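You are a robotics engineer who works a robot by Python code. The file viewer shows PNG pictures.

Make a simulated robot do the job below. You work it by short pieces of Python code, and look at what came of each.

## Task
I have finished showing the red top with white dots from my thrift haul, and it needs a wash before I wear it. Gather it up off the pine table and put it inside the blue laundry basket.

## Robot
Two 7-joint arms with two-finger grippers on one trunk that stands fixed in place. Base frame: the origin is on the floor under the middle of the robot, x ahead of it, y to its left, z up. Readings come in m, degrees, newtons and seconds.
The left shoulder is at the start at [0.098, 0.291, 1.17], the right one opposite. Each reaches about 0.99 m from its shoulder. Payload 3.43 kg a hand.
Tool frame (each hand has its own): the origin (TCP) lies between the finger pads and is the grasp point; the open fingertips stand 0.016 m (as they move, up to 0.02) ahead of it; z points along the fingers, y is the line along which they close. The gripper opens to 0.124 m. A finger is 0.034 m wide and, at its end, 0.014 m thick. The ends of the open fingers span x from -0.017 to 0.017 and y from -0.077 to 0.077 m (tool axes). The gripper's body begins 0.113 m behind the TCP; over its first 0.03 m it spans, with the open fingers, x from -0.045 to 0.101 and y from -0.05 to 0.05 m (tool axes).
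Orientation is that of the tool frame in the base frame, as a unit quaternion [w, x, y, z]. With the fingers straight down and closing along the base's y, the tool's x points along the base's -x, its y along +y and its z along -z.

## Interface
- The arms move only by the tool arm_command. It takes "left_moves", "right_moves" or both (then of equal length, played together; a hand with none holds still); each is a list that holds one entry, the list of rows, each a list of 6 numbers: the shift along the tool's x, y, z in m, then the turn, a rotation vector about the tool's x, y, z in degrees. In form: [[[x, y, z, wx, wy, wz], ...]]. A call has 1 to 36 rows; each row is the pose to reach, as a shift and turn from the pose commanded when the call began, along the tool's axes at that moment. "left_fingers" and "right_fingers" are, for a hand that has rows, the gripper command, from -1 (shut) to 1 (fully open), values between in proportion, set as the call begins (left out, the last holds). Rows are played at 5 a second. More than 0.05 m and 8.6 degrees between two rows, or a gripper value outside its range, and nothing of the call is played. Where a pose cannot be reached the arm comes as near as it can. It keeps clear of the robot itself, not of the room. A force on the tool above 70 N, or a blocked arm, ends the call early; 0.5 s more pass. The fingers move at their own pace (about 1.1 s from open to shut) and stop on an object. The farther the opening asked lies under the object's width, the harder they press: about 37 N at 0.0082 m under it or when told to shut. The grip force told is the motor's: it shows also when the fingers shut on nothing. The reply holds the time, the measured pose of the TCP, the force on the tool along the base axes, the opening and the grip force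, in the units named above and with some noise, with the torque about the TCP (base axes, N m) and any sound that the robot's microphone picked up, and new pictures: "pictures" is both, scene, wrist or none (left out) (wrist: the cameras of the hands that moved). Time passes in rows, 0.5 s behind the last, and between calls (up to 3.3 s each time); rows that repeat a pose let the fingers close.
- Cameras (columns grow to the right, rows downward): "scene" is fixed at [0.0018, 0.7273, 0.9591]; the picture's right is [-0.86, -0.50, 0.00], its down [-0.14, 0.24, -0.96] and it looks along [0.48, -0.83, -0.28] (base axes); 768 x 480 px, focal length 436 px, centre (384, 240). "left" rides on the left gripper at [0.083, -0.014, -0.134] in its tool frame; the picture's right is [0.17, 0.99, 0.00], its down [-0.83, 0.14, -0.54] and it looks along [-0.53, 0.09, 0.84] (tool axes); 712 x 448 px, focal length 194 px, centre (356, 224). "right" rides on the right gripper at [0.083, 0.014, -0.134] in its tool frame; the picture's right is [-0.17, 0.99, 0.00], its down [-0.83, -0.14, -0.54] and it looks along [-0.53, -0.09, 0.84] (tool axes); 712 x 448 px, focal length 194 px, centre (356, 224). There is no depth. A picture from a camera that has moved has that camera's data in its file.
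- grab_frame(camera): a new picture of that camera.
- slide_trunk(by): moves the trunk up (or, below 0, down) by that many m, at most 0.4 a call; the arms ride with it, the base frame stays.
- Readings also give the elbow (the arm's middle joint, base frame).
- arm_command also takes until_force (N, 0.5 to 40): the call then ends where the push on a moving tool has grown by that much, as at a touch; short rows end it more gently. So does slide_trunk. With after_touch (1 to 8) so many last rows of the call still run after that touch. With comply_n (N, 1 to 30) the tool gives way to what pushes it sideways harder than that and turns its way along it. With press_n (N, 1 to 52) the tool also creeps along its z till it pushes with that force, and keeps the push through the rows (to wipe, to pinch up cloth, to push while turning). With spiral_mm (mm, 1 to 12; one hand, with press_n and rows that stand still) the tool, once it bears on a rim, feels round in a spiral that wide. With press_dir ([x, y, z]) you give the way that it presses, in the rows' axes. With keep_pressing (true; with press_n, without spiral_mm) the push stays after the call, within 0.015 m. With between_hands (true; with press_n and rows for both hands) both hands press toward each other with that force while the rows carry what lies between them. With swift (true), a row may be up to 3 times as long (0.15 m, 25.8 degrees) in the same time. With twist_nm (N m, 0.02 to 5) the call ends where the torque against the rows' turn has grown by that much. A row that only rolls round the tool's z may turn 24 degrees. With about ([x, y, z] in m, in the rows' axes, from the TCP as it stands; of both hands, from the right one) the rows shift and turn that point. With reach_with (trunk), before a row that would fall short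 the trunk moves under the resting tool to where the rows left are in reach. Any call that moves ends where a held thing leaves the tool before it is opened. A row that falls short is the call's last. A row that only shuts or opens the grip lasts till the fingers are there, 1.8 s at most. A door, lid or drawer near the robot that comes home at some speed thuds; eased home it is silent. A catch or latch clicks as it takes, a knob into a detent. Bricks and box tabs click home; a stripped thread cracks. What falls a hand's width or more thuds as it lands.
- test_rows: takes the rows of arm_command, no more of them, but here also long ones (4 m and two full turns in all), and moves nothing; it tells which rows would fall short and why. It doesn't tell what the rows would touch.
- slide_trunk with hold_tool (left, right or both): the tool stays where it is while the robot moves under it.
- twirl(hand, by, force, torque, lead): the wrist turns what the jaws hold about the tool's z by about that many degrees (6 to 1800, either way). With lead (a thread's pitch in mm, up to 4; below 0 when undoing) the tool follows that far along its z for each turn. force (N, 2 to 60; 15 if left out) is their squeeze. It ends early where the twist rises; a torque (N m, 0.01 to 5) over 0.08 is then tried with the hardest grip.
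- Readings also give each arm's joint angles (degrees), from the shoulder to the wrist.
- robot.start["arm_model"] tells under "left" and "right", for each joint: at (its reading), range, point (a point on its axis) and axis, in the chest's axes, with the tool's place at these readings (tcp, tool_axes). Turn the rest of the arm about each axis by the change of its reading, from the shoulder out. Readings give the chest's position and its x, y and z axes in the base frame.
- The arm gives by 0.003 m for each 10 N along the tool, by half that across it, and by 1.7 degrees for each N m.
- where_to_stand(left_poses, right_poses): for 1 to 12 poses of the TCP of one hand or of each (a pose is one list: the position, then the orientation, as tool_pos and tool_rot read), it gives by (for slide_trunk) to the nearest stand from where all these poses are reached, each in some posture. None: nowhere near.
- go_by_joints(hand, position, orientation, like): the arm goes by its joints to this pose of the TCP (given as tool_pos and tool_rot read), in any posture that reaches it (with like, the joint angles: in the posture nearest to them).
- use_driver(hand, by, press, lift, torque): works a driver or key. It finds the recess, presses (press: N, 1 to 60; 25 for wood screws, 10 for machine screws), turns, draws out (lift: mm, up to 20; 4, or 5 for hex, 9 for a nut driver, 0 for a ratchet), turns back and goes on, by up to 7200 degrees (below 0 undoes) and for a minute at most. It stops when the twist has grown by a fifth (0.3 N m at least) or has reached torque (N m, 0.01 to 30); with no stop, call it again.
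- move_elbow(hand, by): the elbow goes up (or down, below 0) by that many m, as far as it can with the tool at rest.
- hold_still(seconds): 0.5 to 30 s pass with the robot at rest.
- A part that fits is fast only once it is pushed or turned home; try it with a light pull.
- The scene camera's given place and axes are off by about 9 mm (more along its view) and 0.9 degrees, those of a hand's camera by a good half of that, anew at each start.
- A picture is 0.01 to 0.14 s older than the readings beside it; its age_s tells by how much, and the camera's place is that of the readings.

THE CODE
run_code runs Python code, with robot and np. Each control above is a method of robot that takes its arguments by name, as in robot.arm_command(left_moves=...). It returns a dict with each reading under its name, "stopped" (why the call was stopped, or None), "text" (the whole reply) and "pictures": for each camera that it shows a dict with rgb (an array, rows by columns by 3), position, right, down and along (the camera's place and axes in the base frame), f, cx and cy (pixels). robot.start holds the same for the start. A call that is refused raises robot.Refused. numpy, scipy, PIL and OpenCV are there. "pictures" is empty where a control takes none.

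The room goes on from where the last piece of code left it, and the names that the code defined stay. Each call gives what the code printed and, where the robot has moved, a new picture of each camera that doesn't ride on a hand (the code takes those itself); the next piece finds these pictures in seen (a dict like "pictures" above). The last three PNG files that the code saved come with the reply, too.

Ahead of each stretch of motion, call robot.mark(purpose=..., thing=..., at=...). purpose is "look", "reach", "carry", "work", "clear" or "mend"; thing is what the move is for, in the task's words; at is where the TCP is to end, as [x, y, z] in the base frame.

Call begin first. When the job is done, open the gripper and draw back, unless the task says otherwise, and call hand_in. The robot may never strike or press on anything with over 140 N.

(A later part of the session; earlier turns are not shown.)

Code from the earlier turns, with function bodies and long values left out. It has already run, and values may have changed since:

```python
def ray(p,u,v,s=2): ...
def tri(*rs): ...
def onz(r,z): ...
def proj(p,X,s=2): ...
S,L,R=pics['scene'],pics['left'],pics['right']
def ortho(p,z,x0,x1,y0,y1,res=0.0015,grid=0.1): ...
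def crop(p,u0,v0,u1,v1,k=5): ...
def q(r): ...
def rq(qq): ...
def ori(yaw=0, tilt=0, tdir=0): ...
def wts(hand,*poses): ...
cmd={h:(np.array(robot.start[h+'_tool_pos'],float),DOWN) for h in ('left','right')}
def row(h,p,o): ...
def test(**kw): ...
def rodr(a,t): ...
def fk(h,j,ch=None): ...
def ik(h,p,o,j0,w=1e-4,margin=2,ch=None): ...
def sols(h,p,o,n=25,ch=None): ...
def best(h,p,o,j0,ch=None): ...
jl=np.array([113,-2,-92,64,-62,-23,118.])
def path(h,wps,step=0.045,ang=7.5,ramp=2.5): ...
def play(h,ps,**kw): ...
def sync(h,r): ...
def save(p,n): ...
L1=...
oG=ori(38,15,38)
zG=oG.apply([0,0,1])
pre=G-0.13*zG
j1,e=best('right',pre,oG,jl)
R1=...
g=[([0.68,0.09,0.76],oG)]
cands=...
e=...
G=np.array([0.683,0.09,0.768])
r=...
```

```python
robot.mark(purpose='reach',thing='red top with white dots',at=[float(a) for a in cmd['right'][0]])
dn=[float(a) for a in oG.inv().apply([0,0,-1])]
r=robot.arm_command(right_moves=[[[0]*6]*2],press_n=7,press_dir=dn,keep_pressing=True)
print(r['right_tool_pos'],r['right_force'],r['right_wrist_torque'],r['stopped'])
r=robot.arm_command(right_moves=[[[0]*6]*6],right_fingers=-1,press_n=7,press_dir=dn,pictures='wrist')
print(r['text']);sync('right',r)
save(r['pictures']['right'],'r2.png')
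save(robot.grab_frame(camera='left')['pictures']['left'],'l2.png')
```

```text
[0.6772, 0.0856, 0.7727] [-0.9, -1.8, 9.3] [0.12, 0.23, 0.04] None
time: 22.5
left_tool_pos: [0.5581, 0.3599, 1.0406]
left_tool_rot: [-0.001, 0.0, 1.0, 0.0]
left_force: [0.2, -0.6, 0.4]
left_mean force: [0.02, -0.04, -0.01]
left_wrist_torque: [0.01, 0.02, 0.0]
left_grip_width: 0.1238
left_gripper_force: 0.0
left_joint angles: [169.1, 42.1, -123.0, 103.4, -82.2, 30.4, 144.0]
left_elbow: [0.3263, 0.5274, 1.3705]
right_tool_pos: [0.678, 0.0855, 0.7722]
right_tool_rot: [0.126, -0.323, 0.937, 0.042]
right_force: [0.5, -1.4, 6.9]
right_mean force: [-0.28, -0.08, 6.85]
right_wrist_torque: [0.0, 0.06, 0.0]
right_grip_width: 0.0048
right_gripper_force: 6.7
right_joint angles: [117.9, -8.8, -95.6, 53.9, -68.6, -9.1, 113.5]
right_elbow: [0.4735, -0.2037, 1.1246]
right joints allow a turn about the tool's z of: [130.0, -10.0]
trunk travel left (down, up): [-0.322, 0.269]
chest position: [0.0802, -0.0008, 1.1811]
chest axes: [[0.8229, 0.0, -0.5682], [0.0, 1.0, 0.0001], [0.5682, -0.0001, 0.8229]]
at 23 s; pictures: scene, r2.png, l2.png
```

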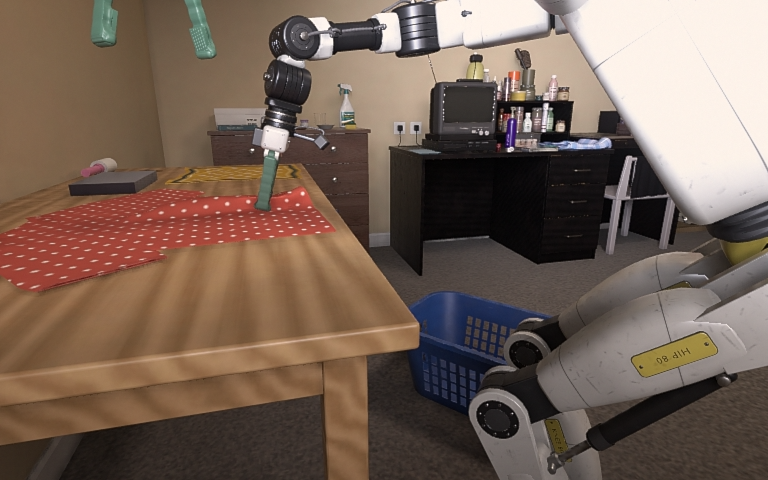

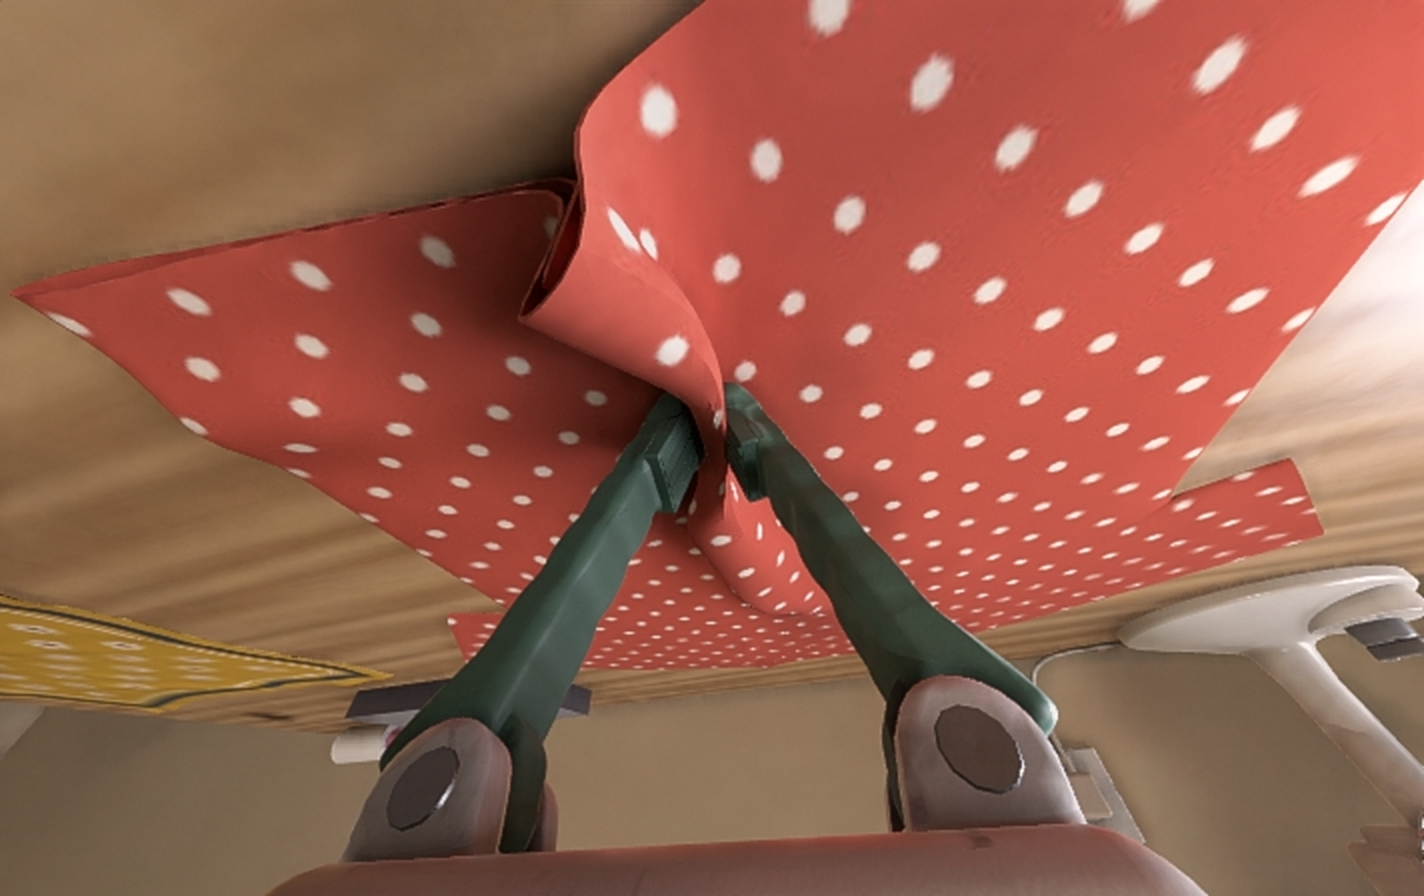

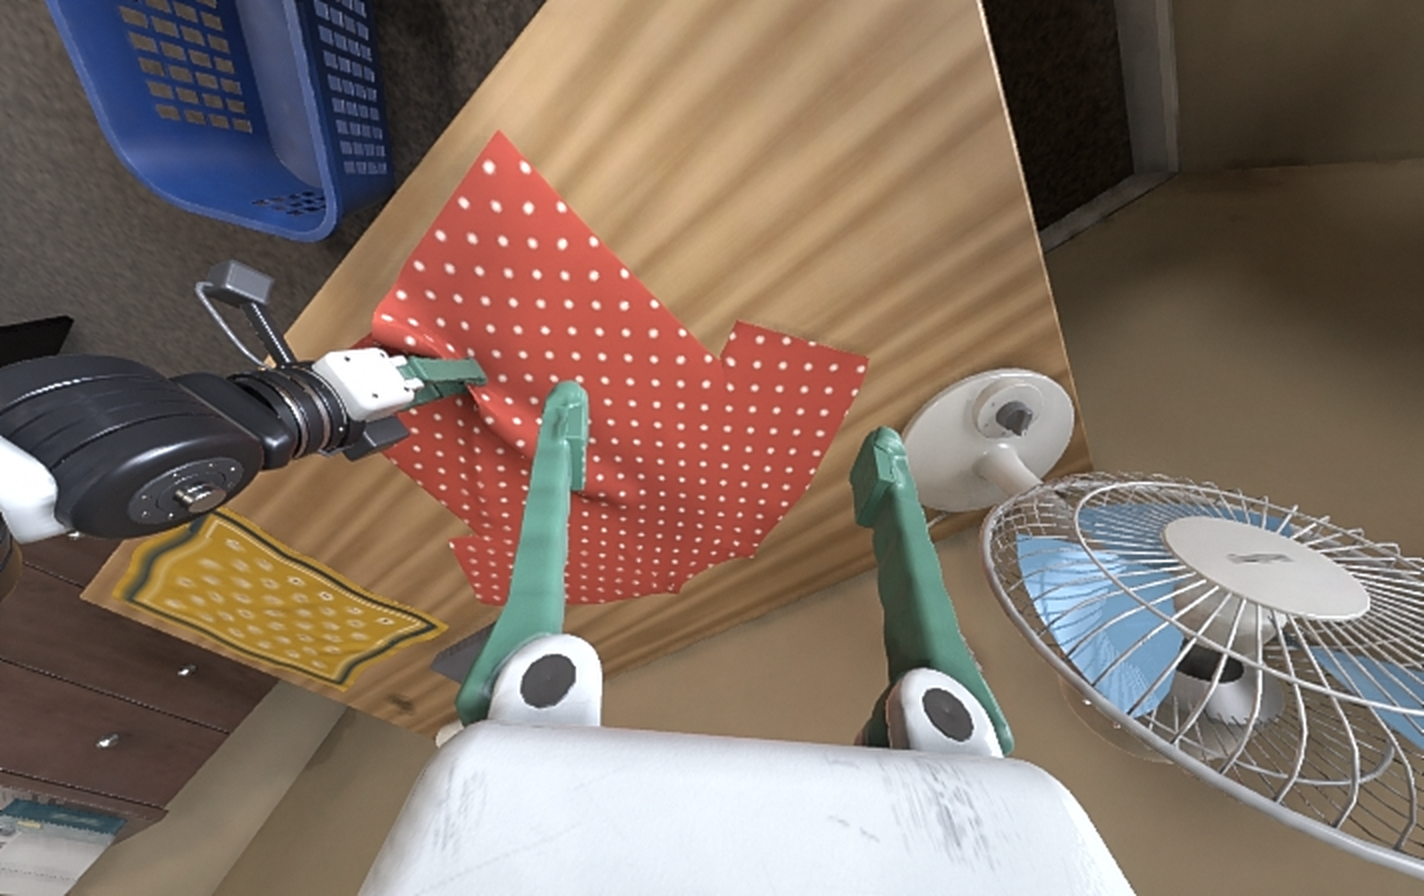

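```python
r=robot.grab_frame(camera='right');print(r['text']);save(r['pictures']['right'],'r2.png')
gf=r.get('right_gripper_force')
if gf is None or gf<25:
    r=robot.hold_still(seconds=0.5);gf=r['right_gripper_force'];print(r['right_grip_width'],gf)
B=cands['B']
print(test(right=B))
pl=path('right',[([0.69,0.09,0.90],ori(36,20,36))]+B[1:3],step=0.035)
t=test(right=pl);print(len(pl),t)
if gf>25 and 'every row' in t:
    robot.mark(purpose='carry',thing='red top with white dots',at=[0.35,-0.59,0.30])
    r=play('right',pl,pictures='wrist')
    save(r['pictures']['right'],'r3.png')
    save(robot.grab_frame(camera='left')['pictures']['left'],'l3.png')
```

```text
taken
0.0048 6.2
every row is in reach
18 every row is in reach
at 23 s; pictures: scene, r2.png
```

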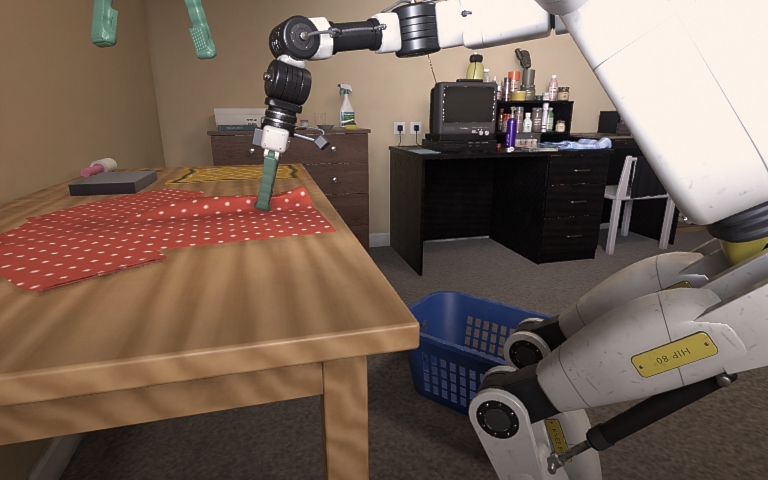

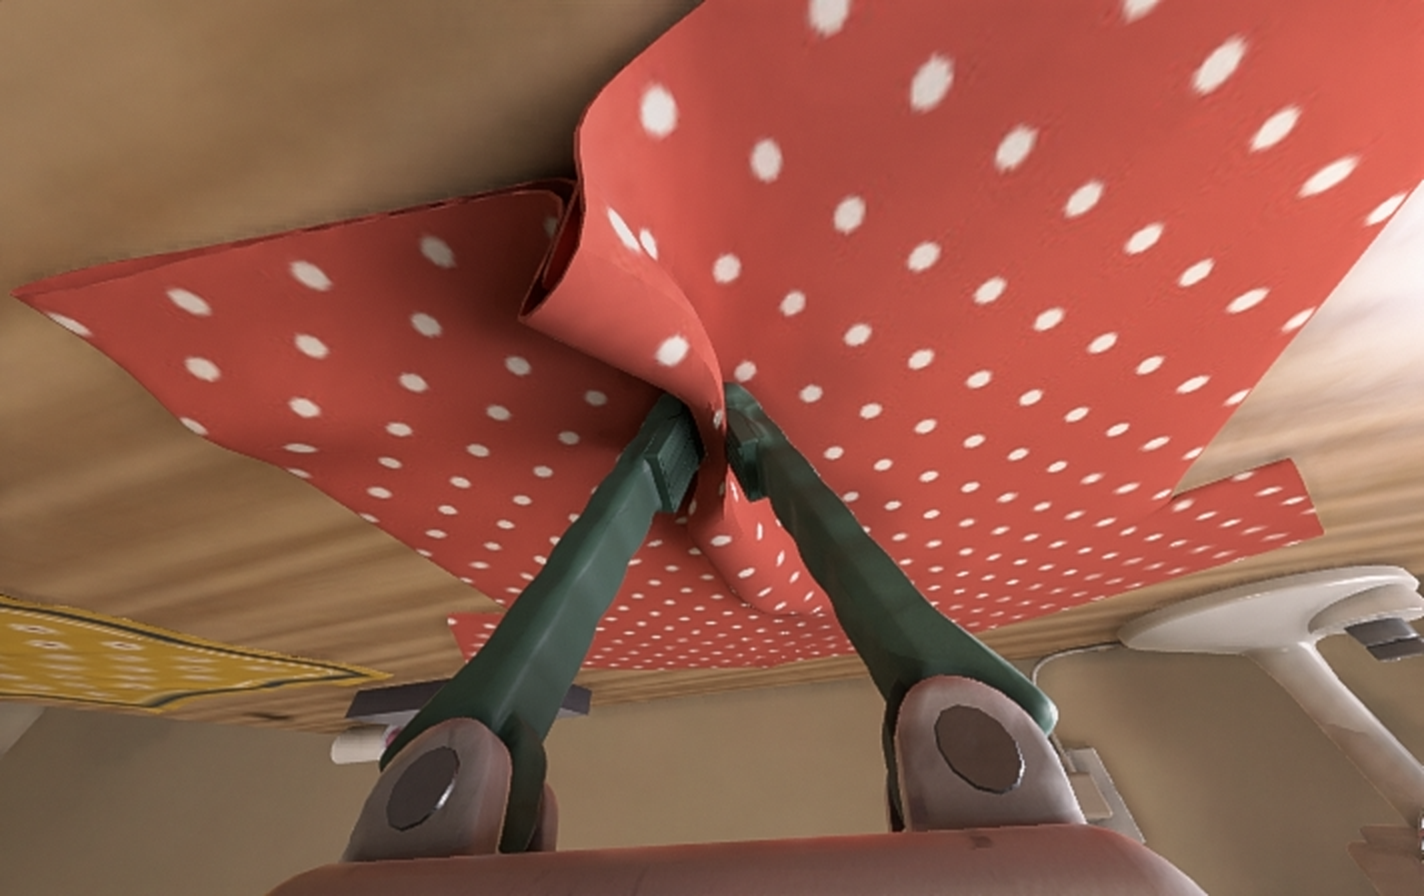

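```python
robot.mark(purpose='carry',thing='red top with white dots',at=[0.35,-0.59,0.30])
pl=path('right',[([0.685,0.09,0.88],ori(37,19,37)),([0.705,0.085,1.02],ori(34,36,34))],step=0.03)
t=test(right=pl);print(len(pl),t)
if 'every row' in t:
    r=play('right',pl,right_fingers=-1,pictures='wrist')
    save(r['pictures']['right'],'r3.png')
    save(robot.grab_frame(camera='left')['pictures']['left'],'l3.png')
```

```text
11 every row is in reach
time: 25.7
left_tool_pos: [0.5587, 0.36, 1.0404]
left_tool_rot: [-0.001, 0.0, 1.0, 0.0]
left_force: [-0.4, 0.6, 0.1]
left_wrist_torque: [-0.01, 0.0, 0.02]
left_grip_width: 0.1238
left_gripper_force: 0.1
left_joint angles: [169.0, 42.1, -123.0, 103.4, -82.2, 30.4, 144.0]
left_elbow: [0.3261, 0.5306, 1.3706]
right_tool_pos: [0.7036, 0.086, 1.017]
right_tool_rot: [0.295, -0.279, 0.909, 0.09]
right_force: [-0.1, -0.8, -0.2]
right_wrist_torque: [0.02, 0.08, 0.0]
right_grip_width: 0.0045
right_gripper_force: 4.9
right_joint angles: [135.1, 3.8, -84.7, 80.7, -71.2, -15.3, 131.3]
right_elbow: [0.4774, -0.2875, 1.245]
right joints allow a turn about the tool's z of: [40.0, -200.0]
trunk travel left (down, up): [-0.322, 0.269]
chest position: [0.0807, -0.0006, 1.1815]
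chest axes: [[0.8228, -0.0001, -0.5684], [0.0, 1.0, -0.0001], [0.5684, 0.0001, 0.8228]]
at 26 s; pictures: scene, r3.png, l3.png
```

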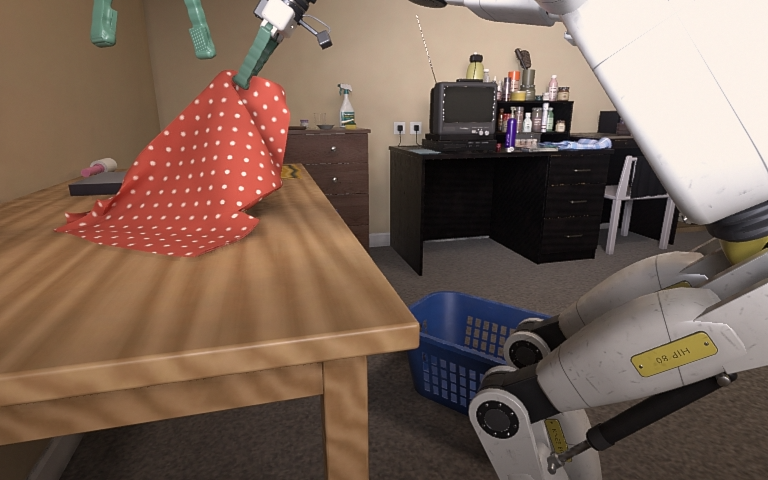

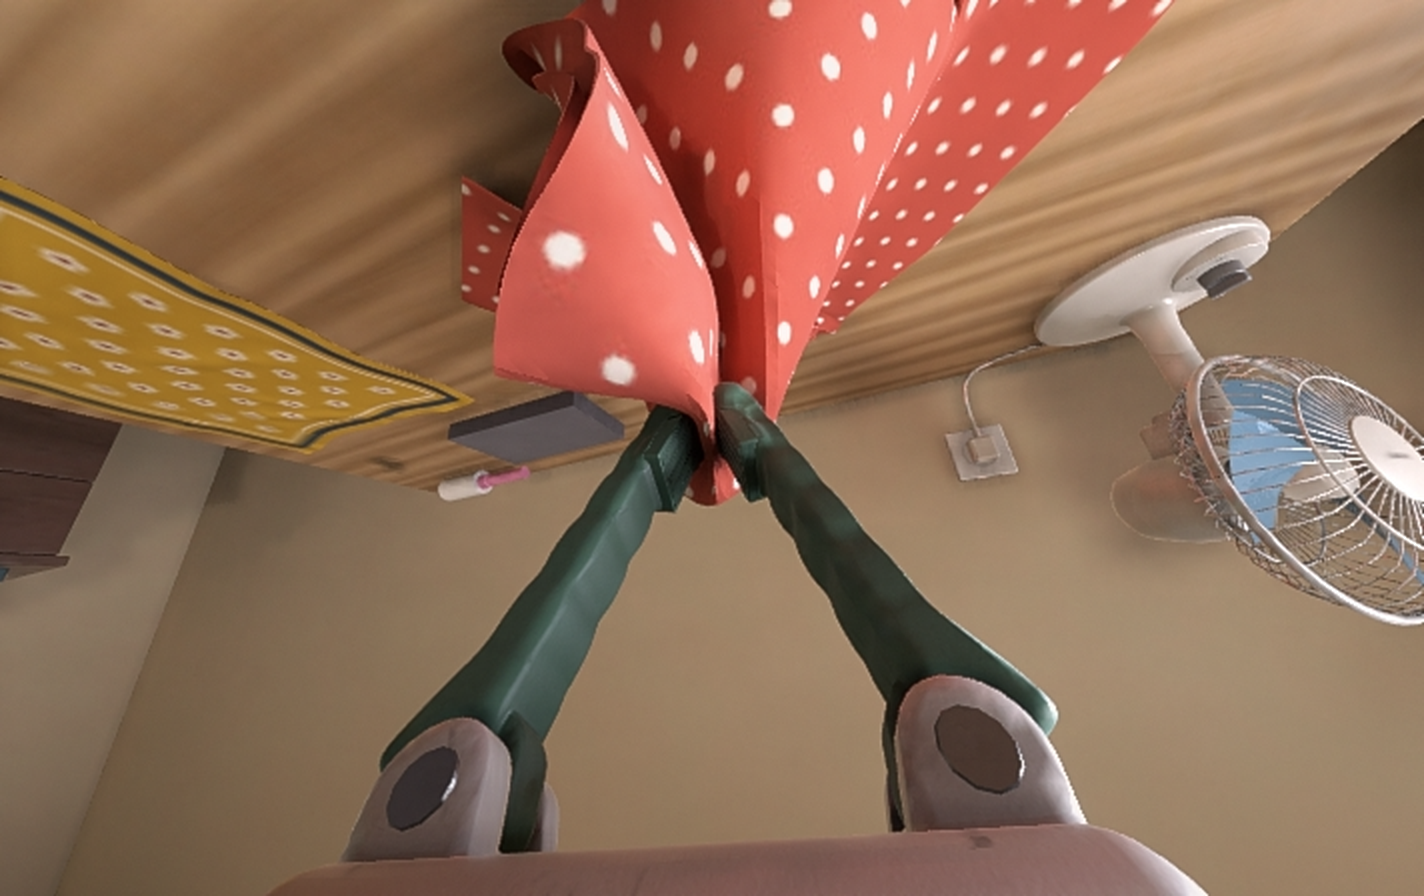

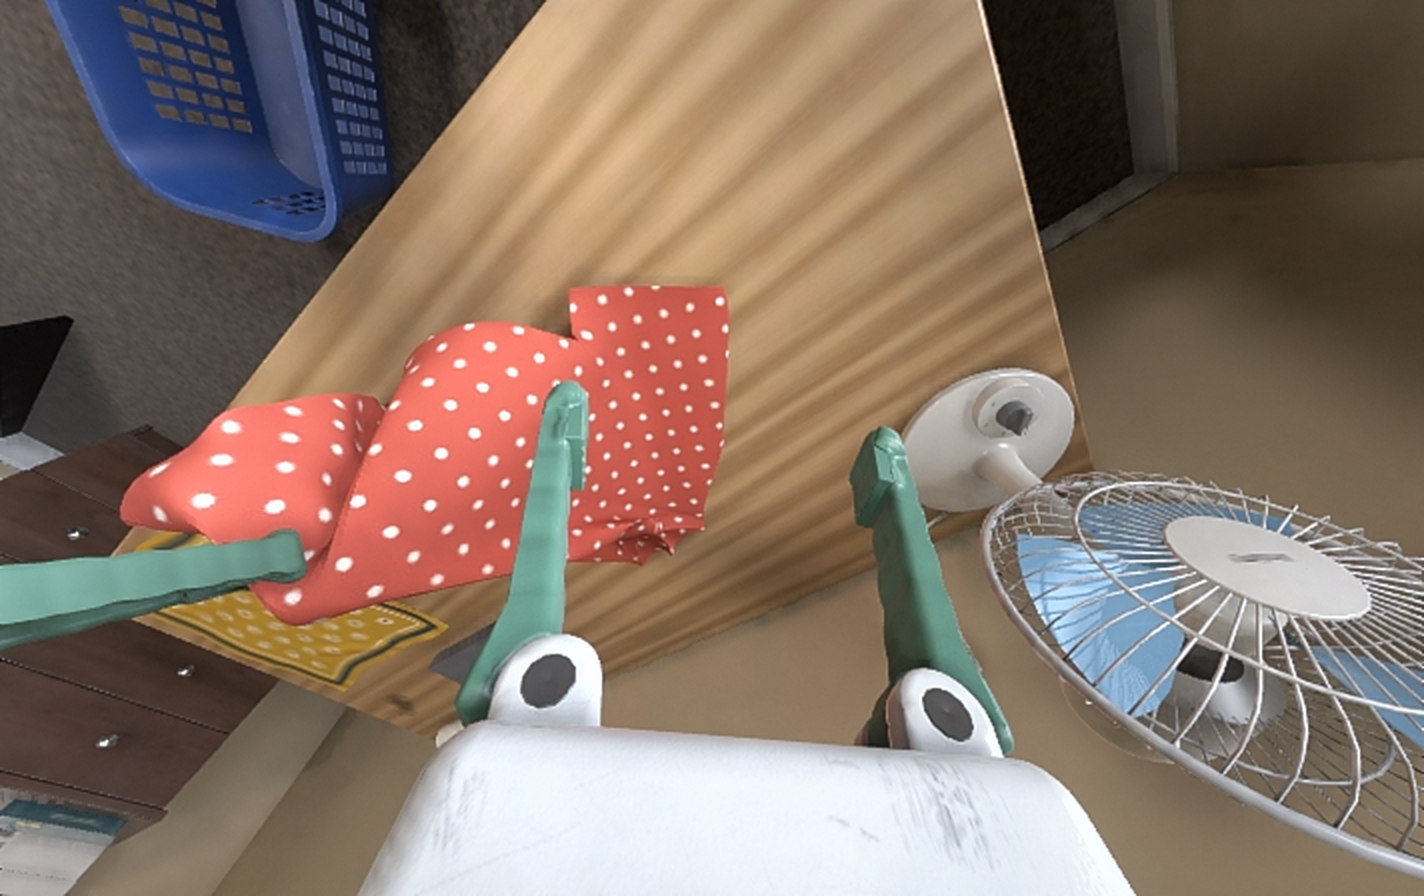

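```python
W=[([0.715,0.065,1.18],ori(30,55,30)),([0.71,-0.04,1.31],ori(21,70,21)),([0.69,-0.31,1.25],ori(0,70,0)),([0.58,-0.52,1.0],ori(-8,48,-8)),([0.38,-0.59,0.86],ori(-8,24,-8))]
pl=path('right',W,step=0.041,ramp=3.5)
t=test(right=pl);print(len(pl),t)
t2=test(right=W+B[-3:]);print(t2)
if 'every row' in t and 'every row' in t2:
    r=play('right',pl,pictures='wrist');R4=r['pictures']['right']
    save(R4,'r4.png')
    L4=robot.grab_frame(camera='left')['pictures']['left'];save(L4,'l4.png')
```

```text
33 every row is in reach
every row is in reach
time: 33.6
left_tool_pos: [0.5586, 0.3598, 1.0405]
left_tool_rot: [-0.001, 0.0, 1.0, 0.0]
left_force: [-0.3, 0.1, -0.1]
left_wrist_torque: [0.0, 0.0, 0.02]
left_grip_width: 0.1238
left_gripper_force: 0.1
left_joint angles: [168.9, 42.1, -122.9, 103.4, -82.2, 30.4, 144.0]
left_elbow: [0.325, 0.5268, 1.3704]
right_tool_pos: [0.3797, -0.5898, 0.8566]
right_tool_rot: [0.209, 0.069, 0.975, -0.014]
right_force: [0.6, -0.8, -1.3]
right_wrist_torque: [-0.01, -0.02, -0.02]
right_grip_width: 0.0045
right_gripper_force: 4.6
right_joint angles: [131.3, 111.8, -97.7, 132.8, -69.0, -14.1, 116.1]
right_elbow: [-0.0137, -0.6585, 1.1517]
right joints allow a turn about the tool's z of: [50.0, -280.0]
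trunk travel left (down, up): [-0.322, 0.269]
chest position: [0.0825, -0.0009, 1.1812]
chest axes: [[0.8229, 0.0001, -0.5682], [0.0, 1.0, 0.0001], [0.5682, -0.0001, 0.8229]]
at 34 s; pictures: scene, r4.png, l4.png
```

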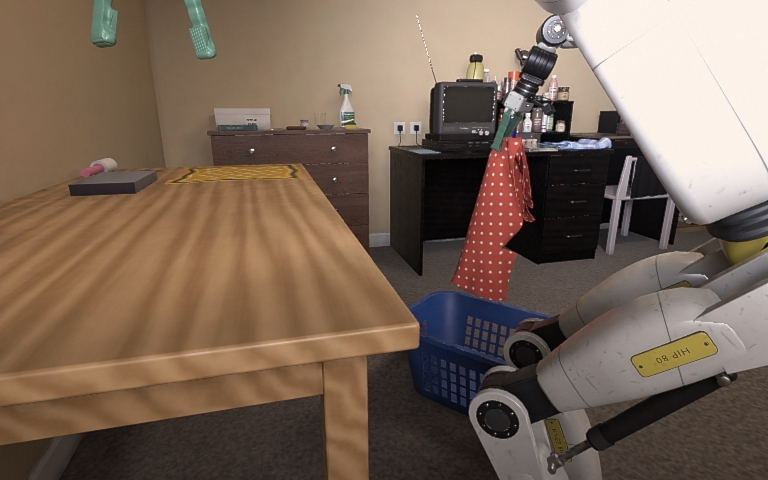

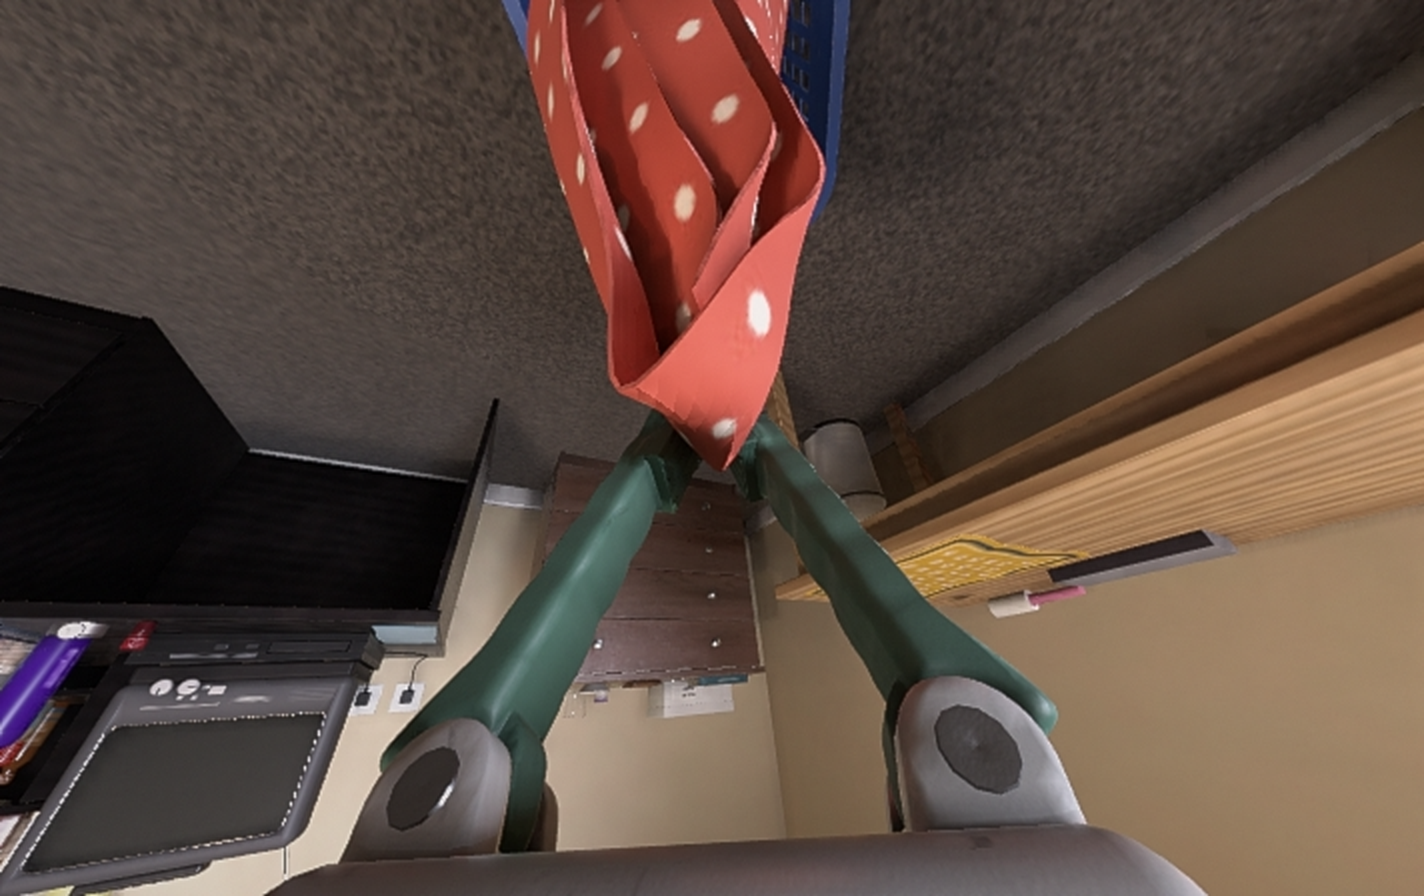

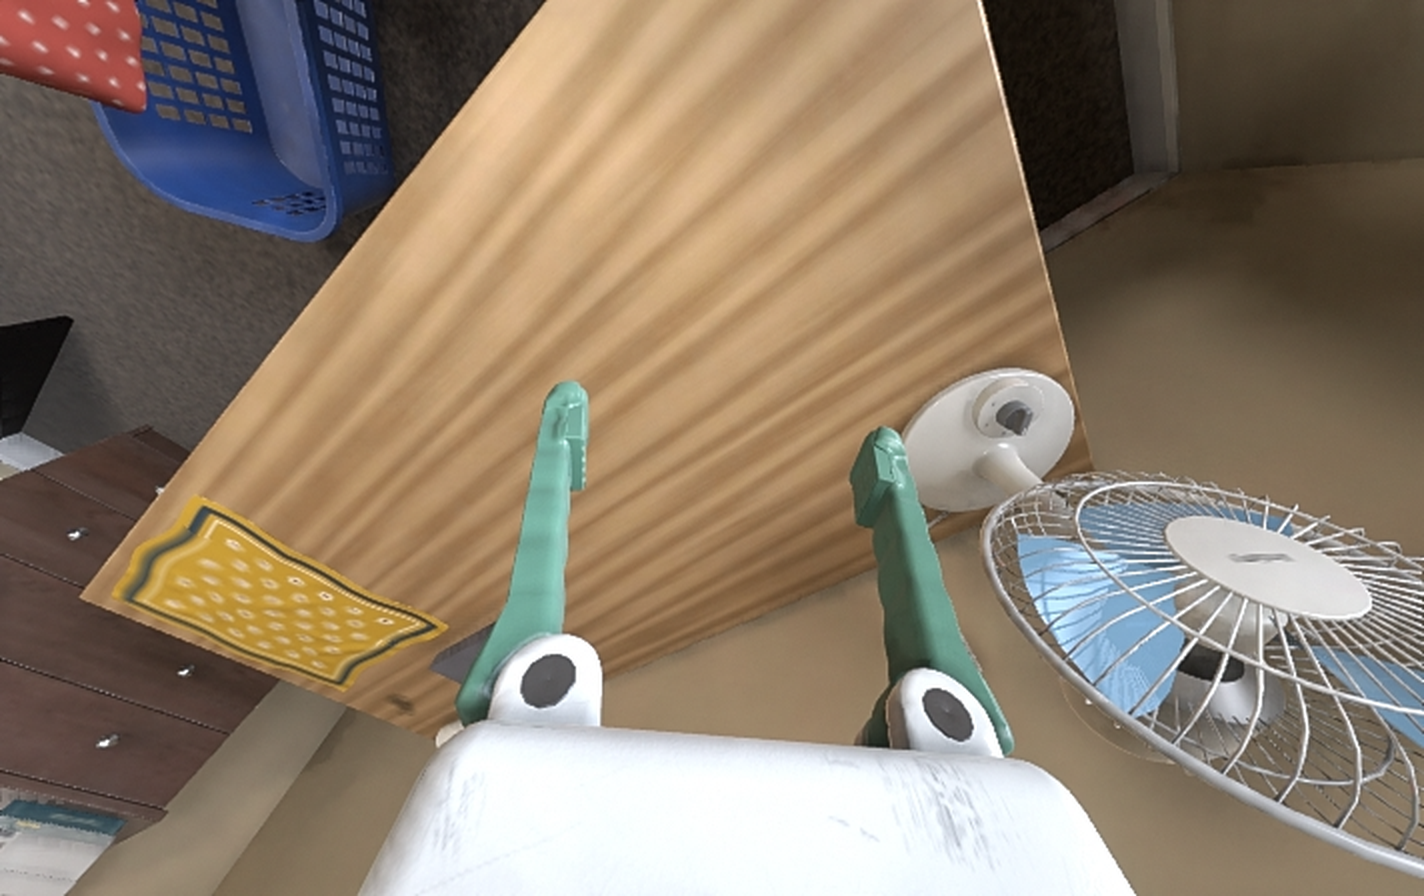

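```python
S4=robot.grab_frame(camera='scene')['pictures']['scene']
print(tri(ray(S4,452,283,1),ray(L4,145,108)))
o_,d_=ray(S4,505,301,1);print(o_+d_*(-0.57-o_[1])/d_[1])
im=S4['rgb'].copy()
crop(S4,400,110,600,420,3).save('s4.png')
for end,o in [([0.32,-0.58,0.27],ori(-8,12,-45)),([0.30,-0.575,0.25],ori(-8,12,-50)),([0.28,-0.57,0.23],ori(-8,15,-55)),([0.28,-0.57,0.24],ori(-8,12,-55))]:
    print(end,test(right=[([0.36,-0.595,0.70],ori(-8,12,-8)),([0.35,-0.595,0.50],ori(-8,8,-20)),(end,o)]))
```

```text
(array([ 0.4925, -0.5277,  0.4121]), [0.0155, 0.0155])
[ 0.31403791 -0.57        0.38078976]
[0.32, -0.58, 0.27] every row is in reach
[0.3, -0.575, 0.25] right hand would fall short: row 3 (row 3: the arm is stretched; short by 0.004 m and 0.0 degrees; the last pose is in reach with the trunk moved by -0.1 m; with reach_with the robot looks for a place from which the rows are in reach)
[0.28, -0.57, 0.23] right hand would fall short: row 3 (row 3: the arm is stretched; short by 0.017 m and 1.0 degrees; the last pose is in reach with the trunk moved by -0.1 m; with reach_with the robot looks for a place from which the rows are in reach)
[0.28, -0.57, 0.24] right hand would fall short: row 3 (row 3: the arm is stretched; short by 0.008 m and 0.0 degrees; the last pose is in reach with the trunk moved by -0.1 m; with reach_with the robot looks for a place from which the rows are in reach)
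at 38 s; pictures: scene, s4.png
```

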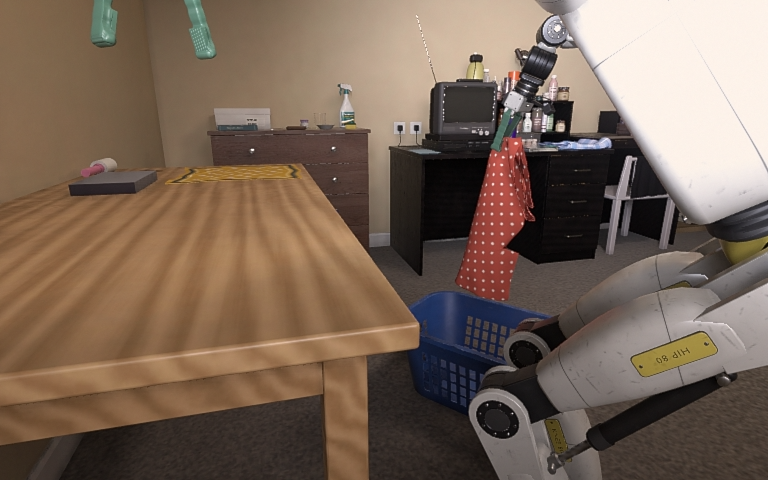

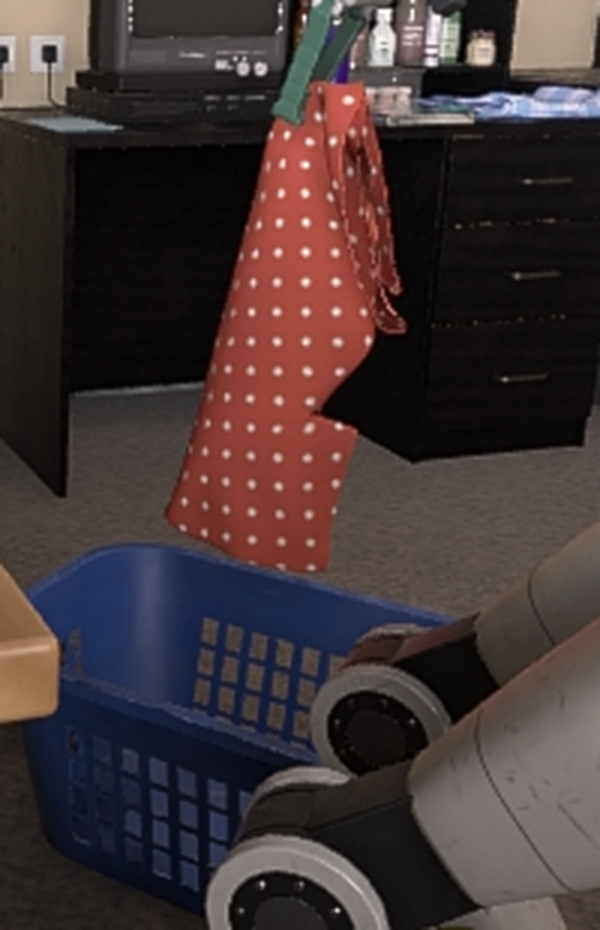

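```python
W=[([0.36,-0.595,0.70],ori(-8,12,-8)),([0.35,-0.595,0.50],ori(-8,8,-20)),([0.32,-0.58,0.272],ori(-8,12,-45))]
pl=path('right',W,step=0.032,ramp=3)
t=test(right=pl);print(len(pl),t)
if 'every row' in t:
    robot.mark(purpose='carry',thing='red top with white dots',at=[0.32,-0.58,0.272])
    r=play('right',pl,pictures='wrist');R5=r['pictures']['right']
    save(R5,'r5.png')
    S5=robot.grab_frame(camera='scene')['pictures']['scene'];crop(S5,390,200,600,430,4).save('s5.png')
```

```text
22 every row is in reach
time: 44.4
left_tool_pos: [0.5587, 0.36, 1.0405]
left_tool_rot: [-0.001, 0.0, 1.0, 0.0]
left_force: [0.5, 0.0, -0.6]
left_wrist_torque: [-0.01, 0.03, 0.02]
left_grip_width: 0.1238
left_gripper_force: 0.1
left_joint angles: [168.9, 42.1, -122.9, 103.4, -82.3, 30.3, 143.9]
left_elbow: [0.3263, 0.5302, 1.3691]
right_tool_pos: [0.321, -0.5802, 0.2679]
right_tool_rot: [0.078, 0.067, 0.992, -0.068]
right_force: [-0.6, 1.1, 1.0]
right_wrist_torque: [-0.04, 0.04, 0.04]
right_grip_width: 0.0045
right_gripper_force: 4.8
right_joint angles: [56.8, 32.1, -115.9, 27.6, -2.4, -0.9, 118.8]
right_elbow: [0.2134, -0.4699, 0.8537]
right joints allow a turn about the tool's z of: [320.0, -310.0]
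trunk travel left (down, up): [-0.322, 0.269]
chest position: [0.0826, -0.0008, 1.181]
chest axes: [[0.8227, 0.0, -0.5684], [0.0, 1.0, 0.0], [0.5684, 0.0, 0.8227]]
at 45 s; pictures: scene, r5.png, s5.png
```

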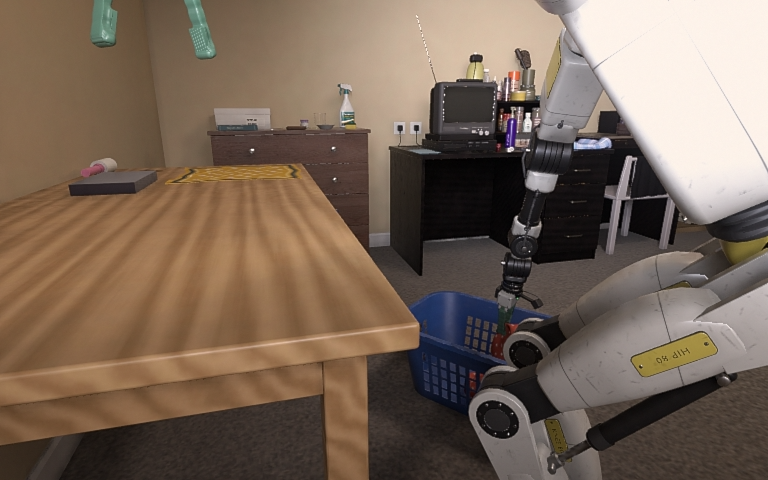

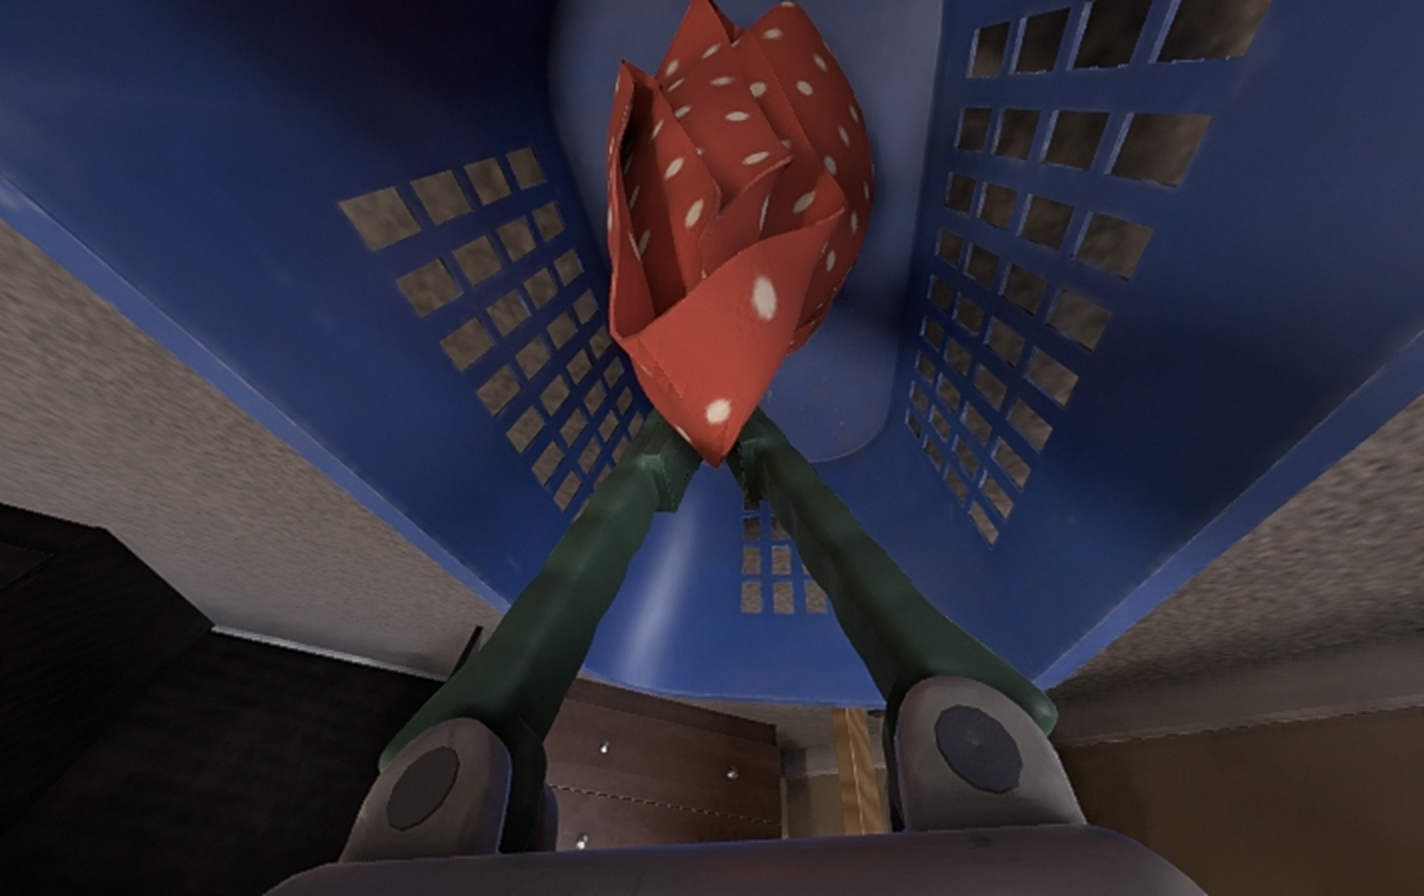

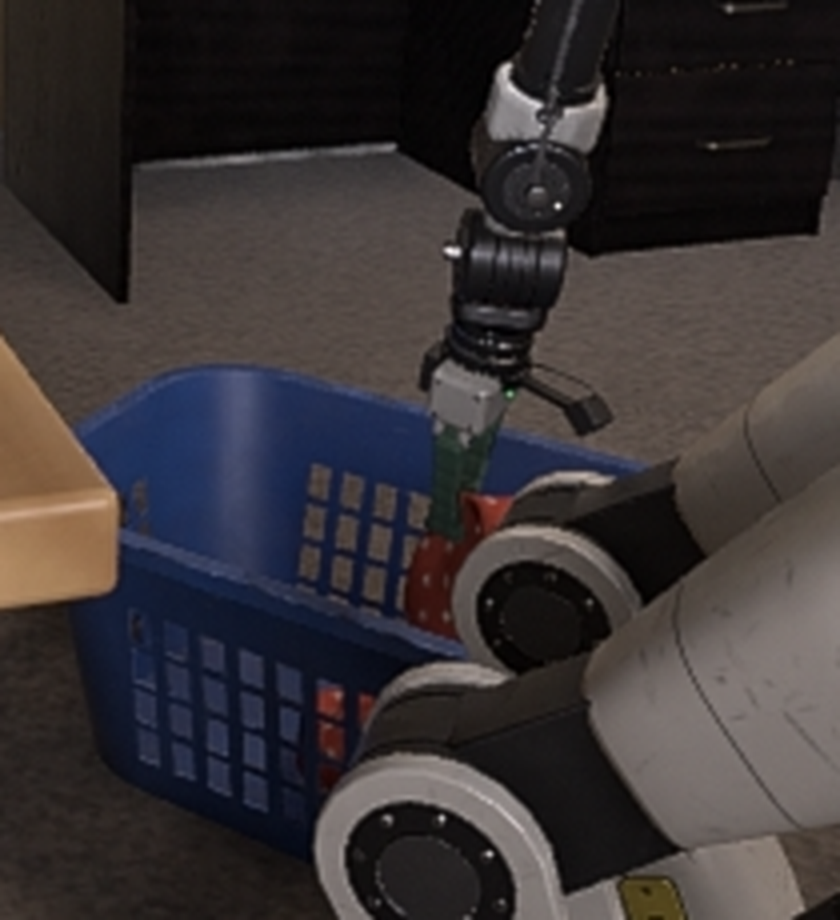

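```python
robot.mark(purpose='clear',thing='red top with white dots',at=[0.31,-0.57,0.58])
r=play('right',[cmd['right']],right_fingers=1,pictures='wrist');save(r['pictures']['right'],'r6.png')
pl=path('right',[([0.31,-0.57,0.58],ori(-8,0,0))],step=0.04)
t=test(right=pl);print(t)
if 'every row' in t and r['right_grip_width']>0.08:
    r=play('right',pl,pictures='wrist');save(r['pictures']['right'],'r7.png')
```

```text
time: 46.2
left_tool_pos: [0.5587, 0.3599, 1.0404]
left_tool_rot: [-0.001, 0.0, 1.0, 0.0]
left_force: [0.8, -0.3, -1.3]
left_mean force: [-0.14, -0.25, 0.11]
left_wrist_torque: [-0.02, -0.04, 0.04]
left_grip_width: 0.1238
left_gripper_force: 0.1
left_joint angles: [168.9, 42.1, -122.9, 103.4, -82.3, 30.3, 144.0]
left_elbow: [0.3257, 0.5278, 1.3698]
right_tool_pos: [0.3214, -0.5807, 0.2681]
right_tool_rot: [0.078, 0.069, 0.992, -0.069]
right_force: [-0.1, 0.3, -0.1]
right_mean force: [0.01, 0.0, -0.11]
right_wrist_torque: [0.01, 0.04, -0.02]
right_grip_width: 0.1237
right_gripper_force: 0.1
right_joint angles: [56.8, 32.2, -115.9, 27.7, -2.4, -1.0, 118.7]
right_elbow: [0.2134, -0.4699, 0.8537]
right joints allow a turn about the tool's z of: [320.0, -310.0]
trunk travel left (down, up): [-0.322, 0.269]
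chest position: [0.0826, -0.0008, 1.181]
chest axes: [[0.8227, 0.0, -0.5684], [0.0, 1.0, 0.0], [0.5684, 0.0, 0.8227]]
every row is in reach
time: 49.1
left_tool_pos: [0.5587, 0.3599, 1.0404]
left_tool_rot: [-0.001, 0.0, 1.0, 0.0]
left_force: [-0.1, 0.2, -0.6]
left_wrist_torque: [-0.01, 0.03, -0.01]
left_grip_width: 0.1238
left_gripper_force: 0.2
left_joint angles: [168.9, 42.1, -122.9, 103.4, -82.3, 30.3, 144.0]
left_elbow: [0.3257, 0.5278, 1.3698]
right_tool_pos: [0.3083, -0.57, 0.5816]
right_tool_rot: [0.003, 0.07, 0.998, -0.001]
right_force: [0.4, 0.3, 0.6]
right_wrist_torque: [0.02, 0.06, 0.0]
right_grip_width: 0.1237
right_gripper_force: 0.1
right_joint angles: [95.2, 82.4, -114.6, 106.0, -37.7, -16.7, 114.4]
right_elbow: [0.1613, -0.6705, 1.1218]
right joints allow a turn about the tool's z of: [50.0, -290.0]
trunk travel left (down, up): [-0.322, 0.269]
chest position: [0.0825, -0.0008, 1.1815]
chest axes: [[0.823, 0.0, -0.5681], [0.0, 1.0, 0.0], [0.5681, 0.0, 0.823]]
at 49 s; pictures: scene, r6.png, r7.png
```

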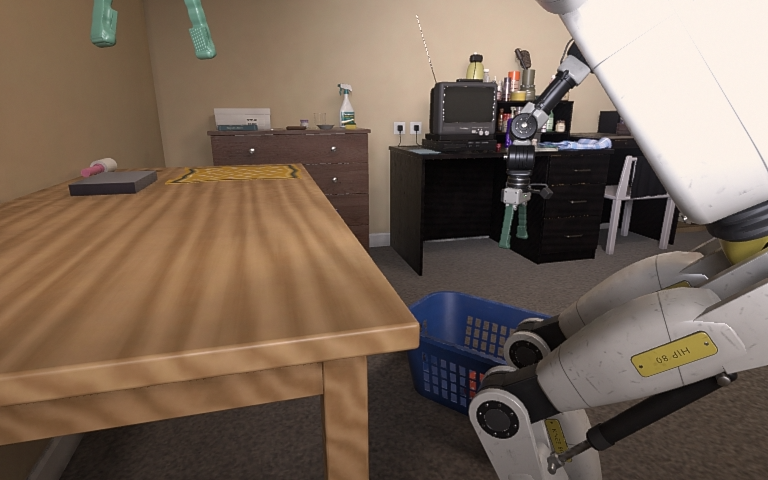

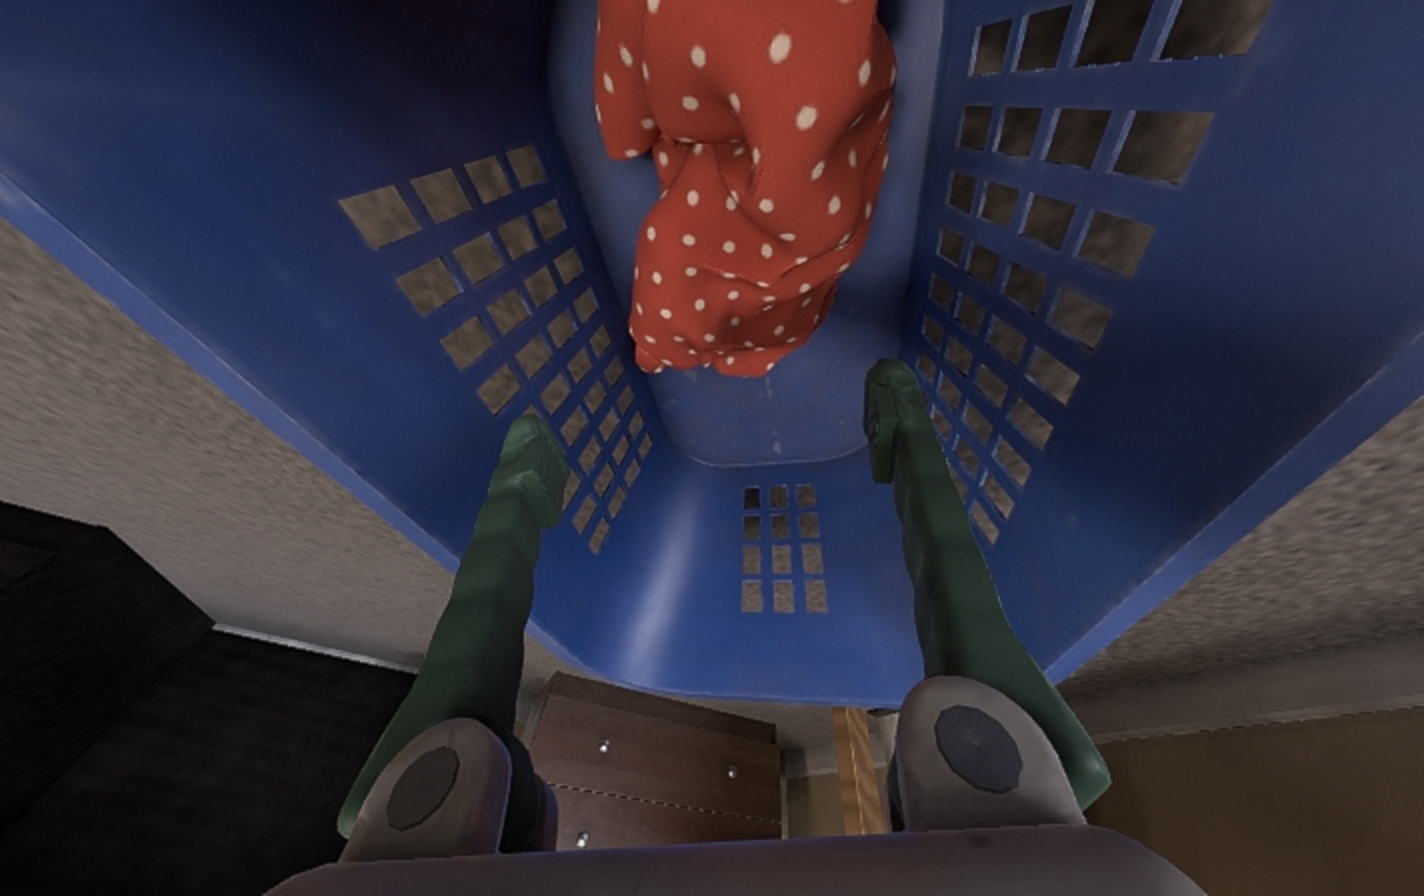

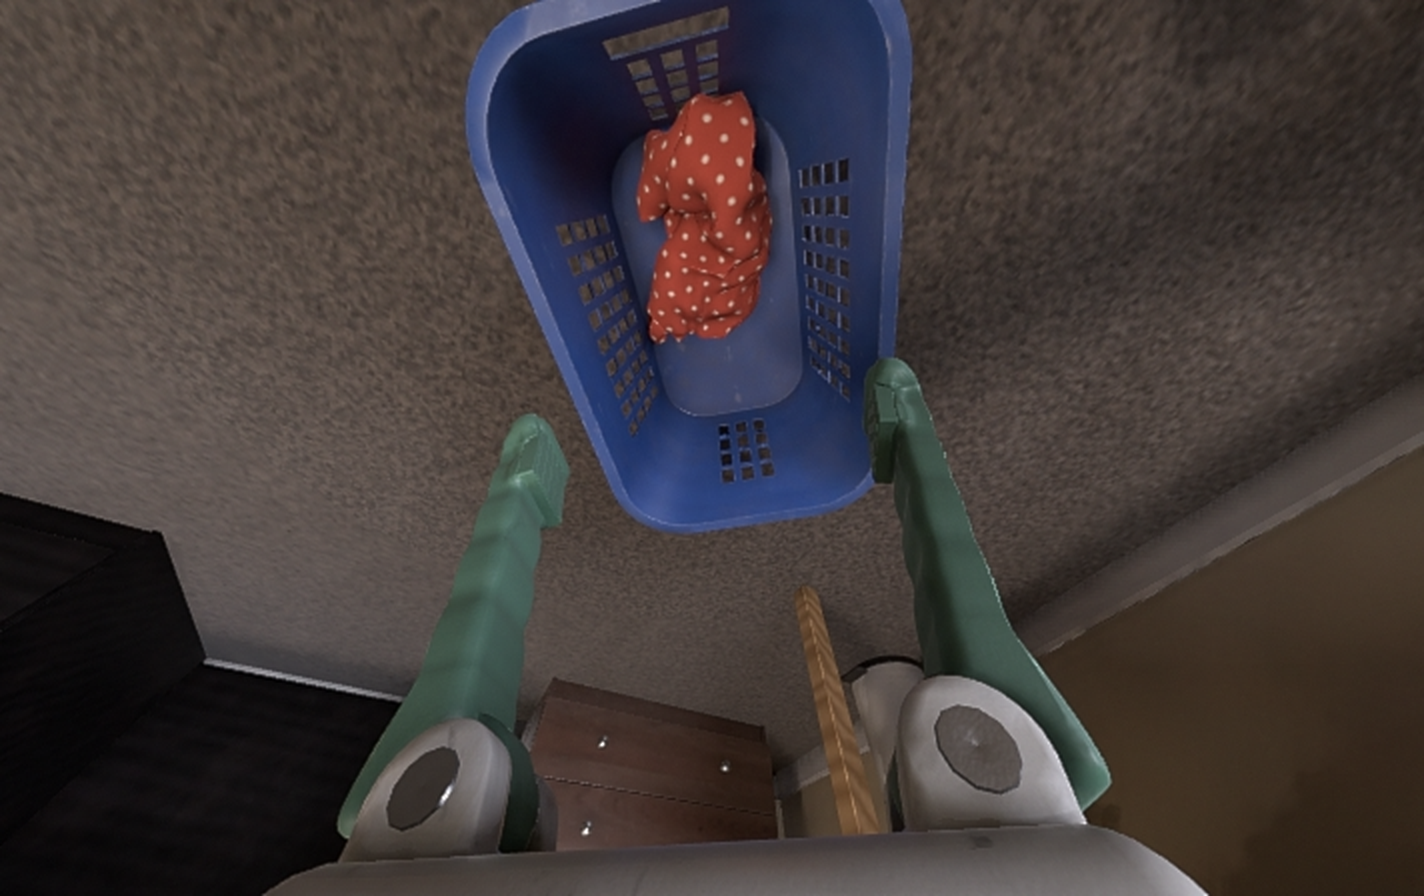

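Request:
hand_in()

```text
Handed in.
```

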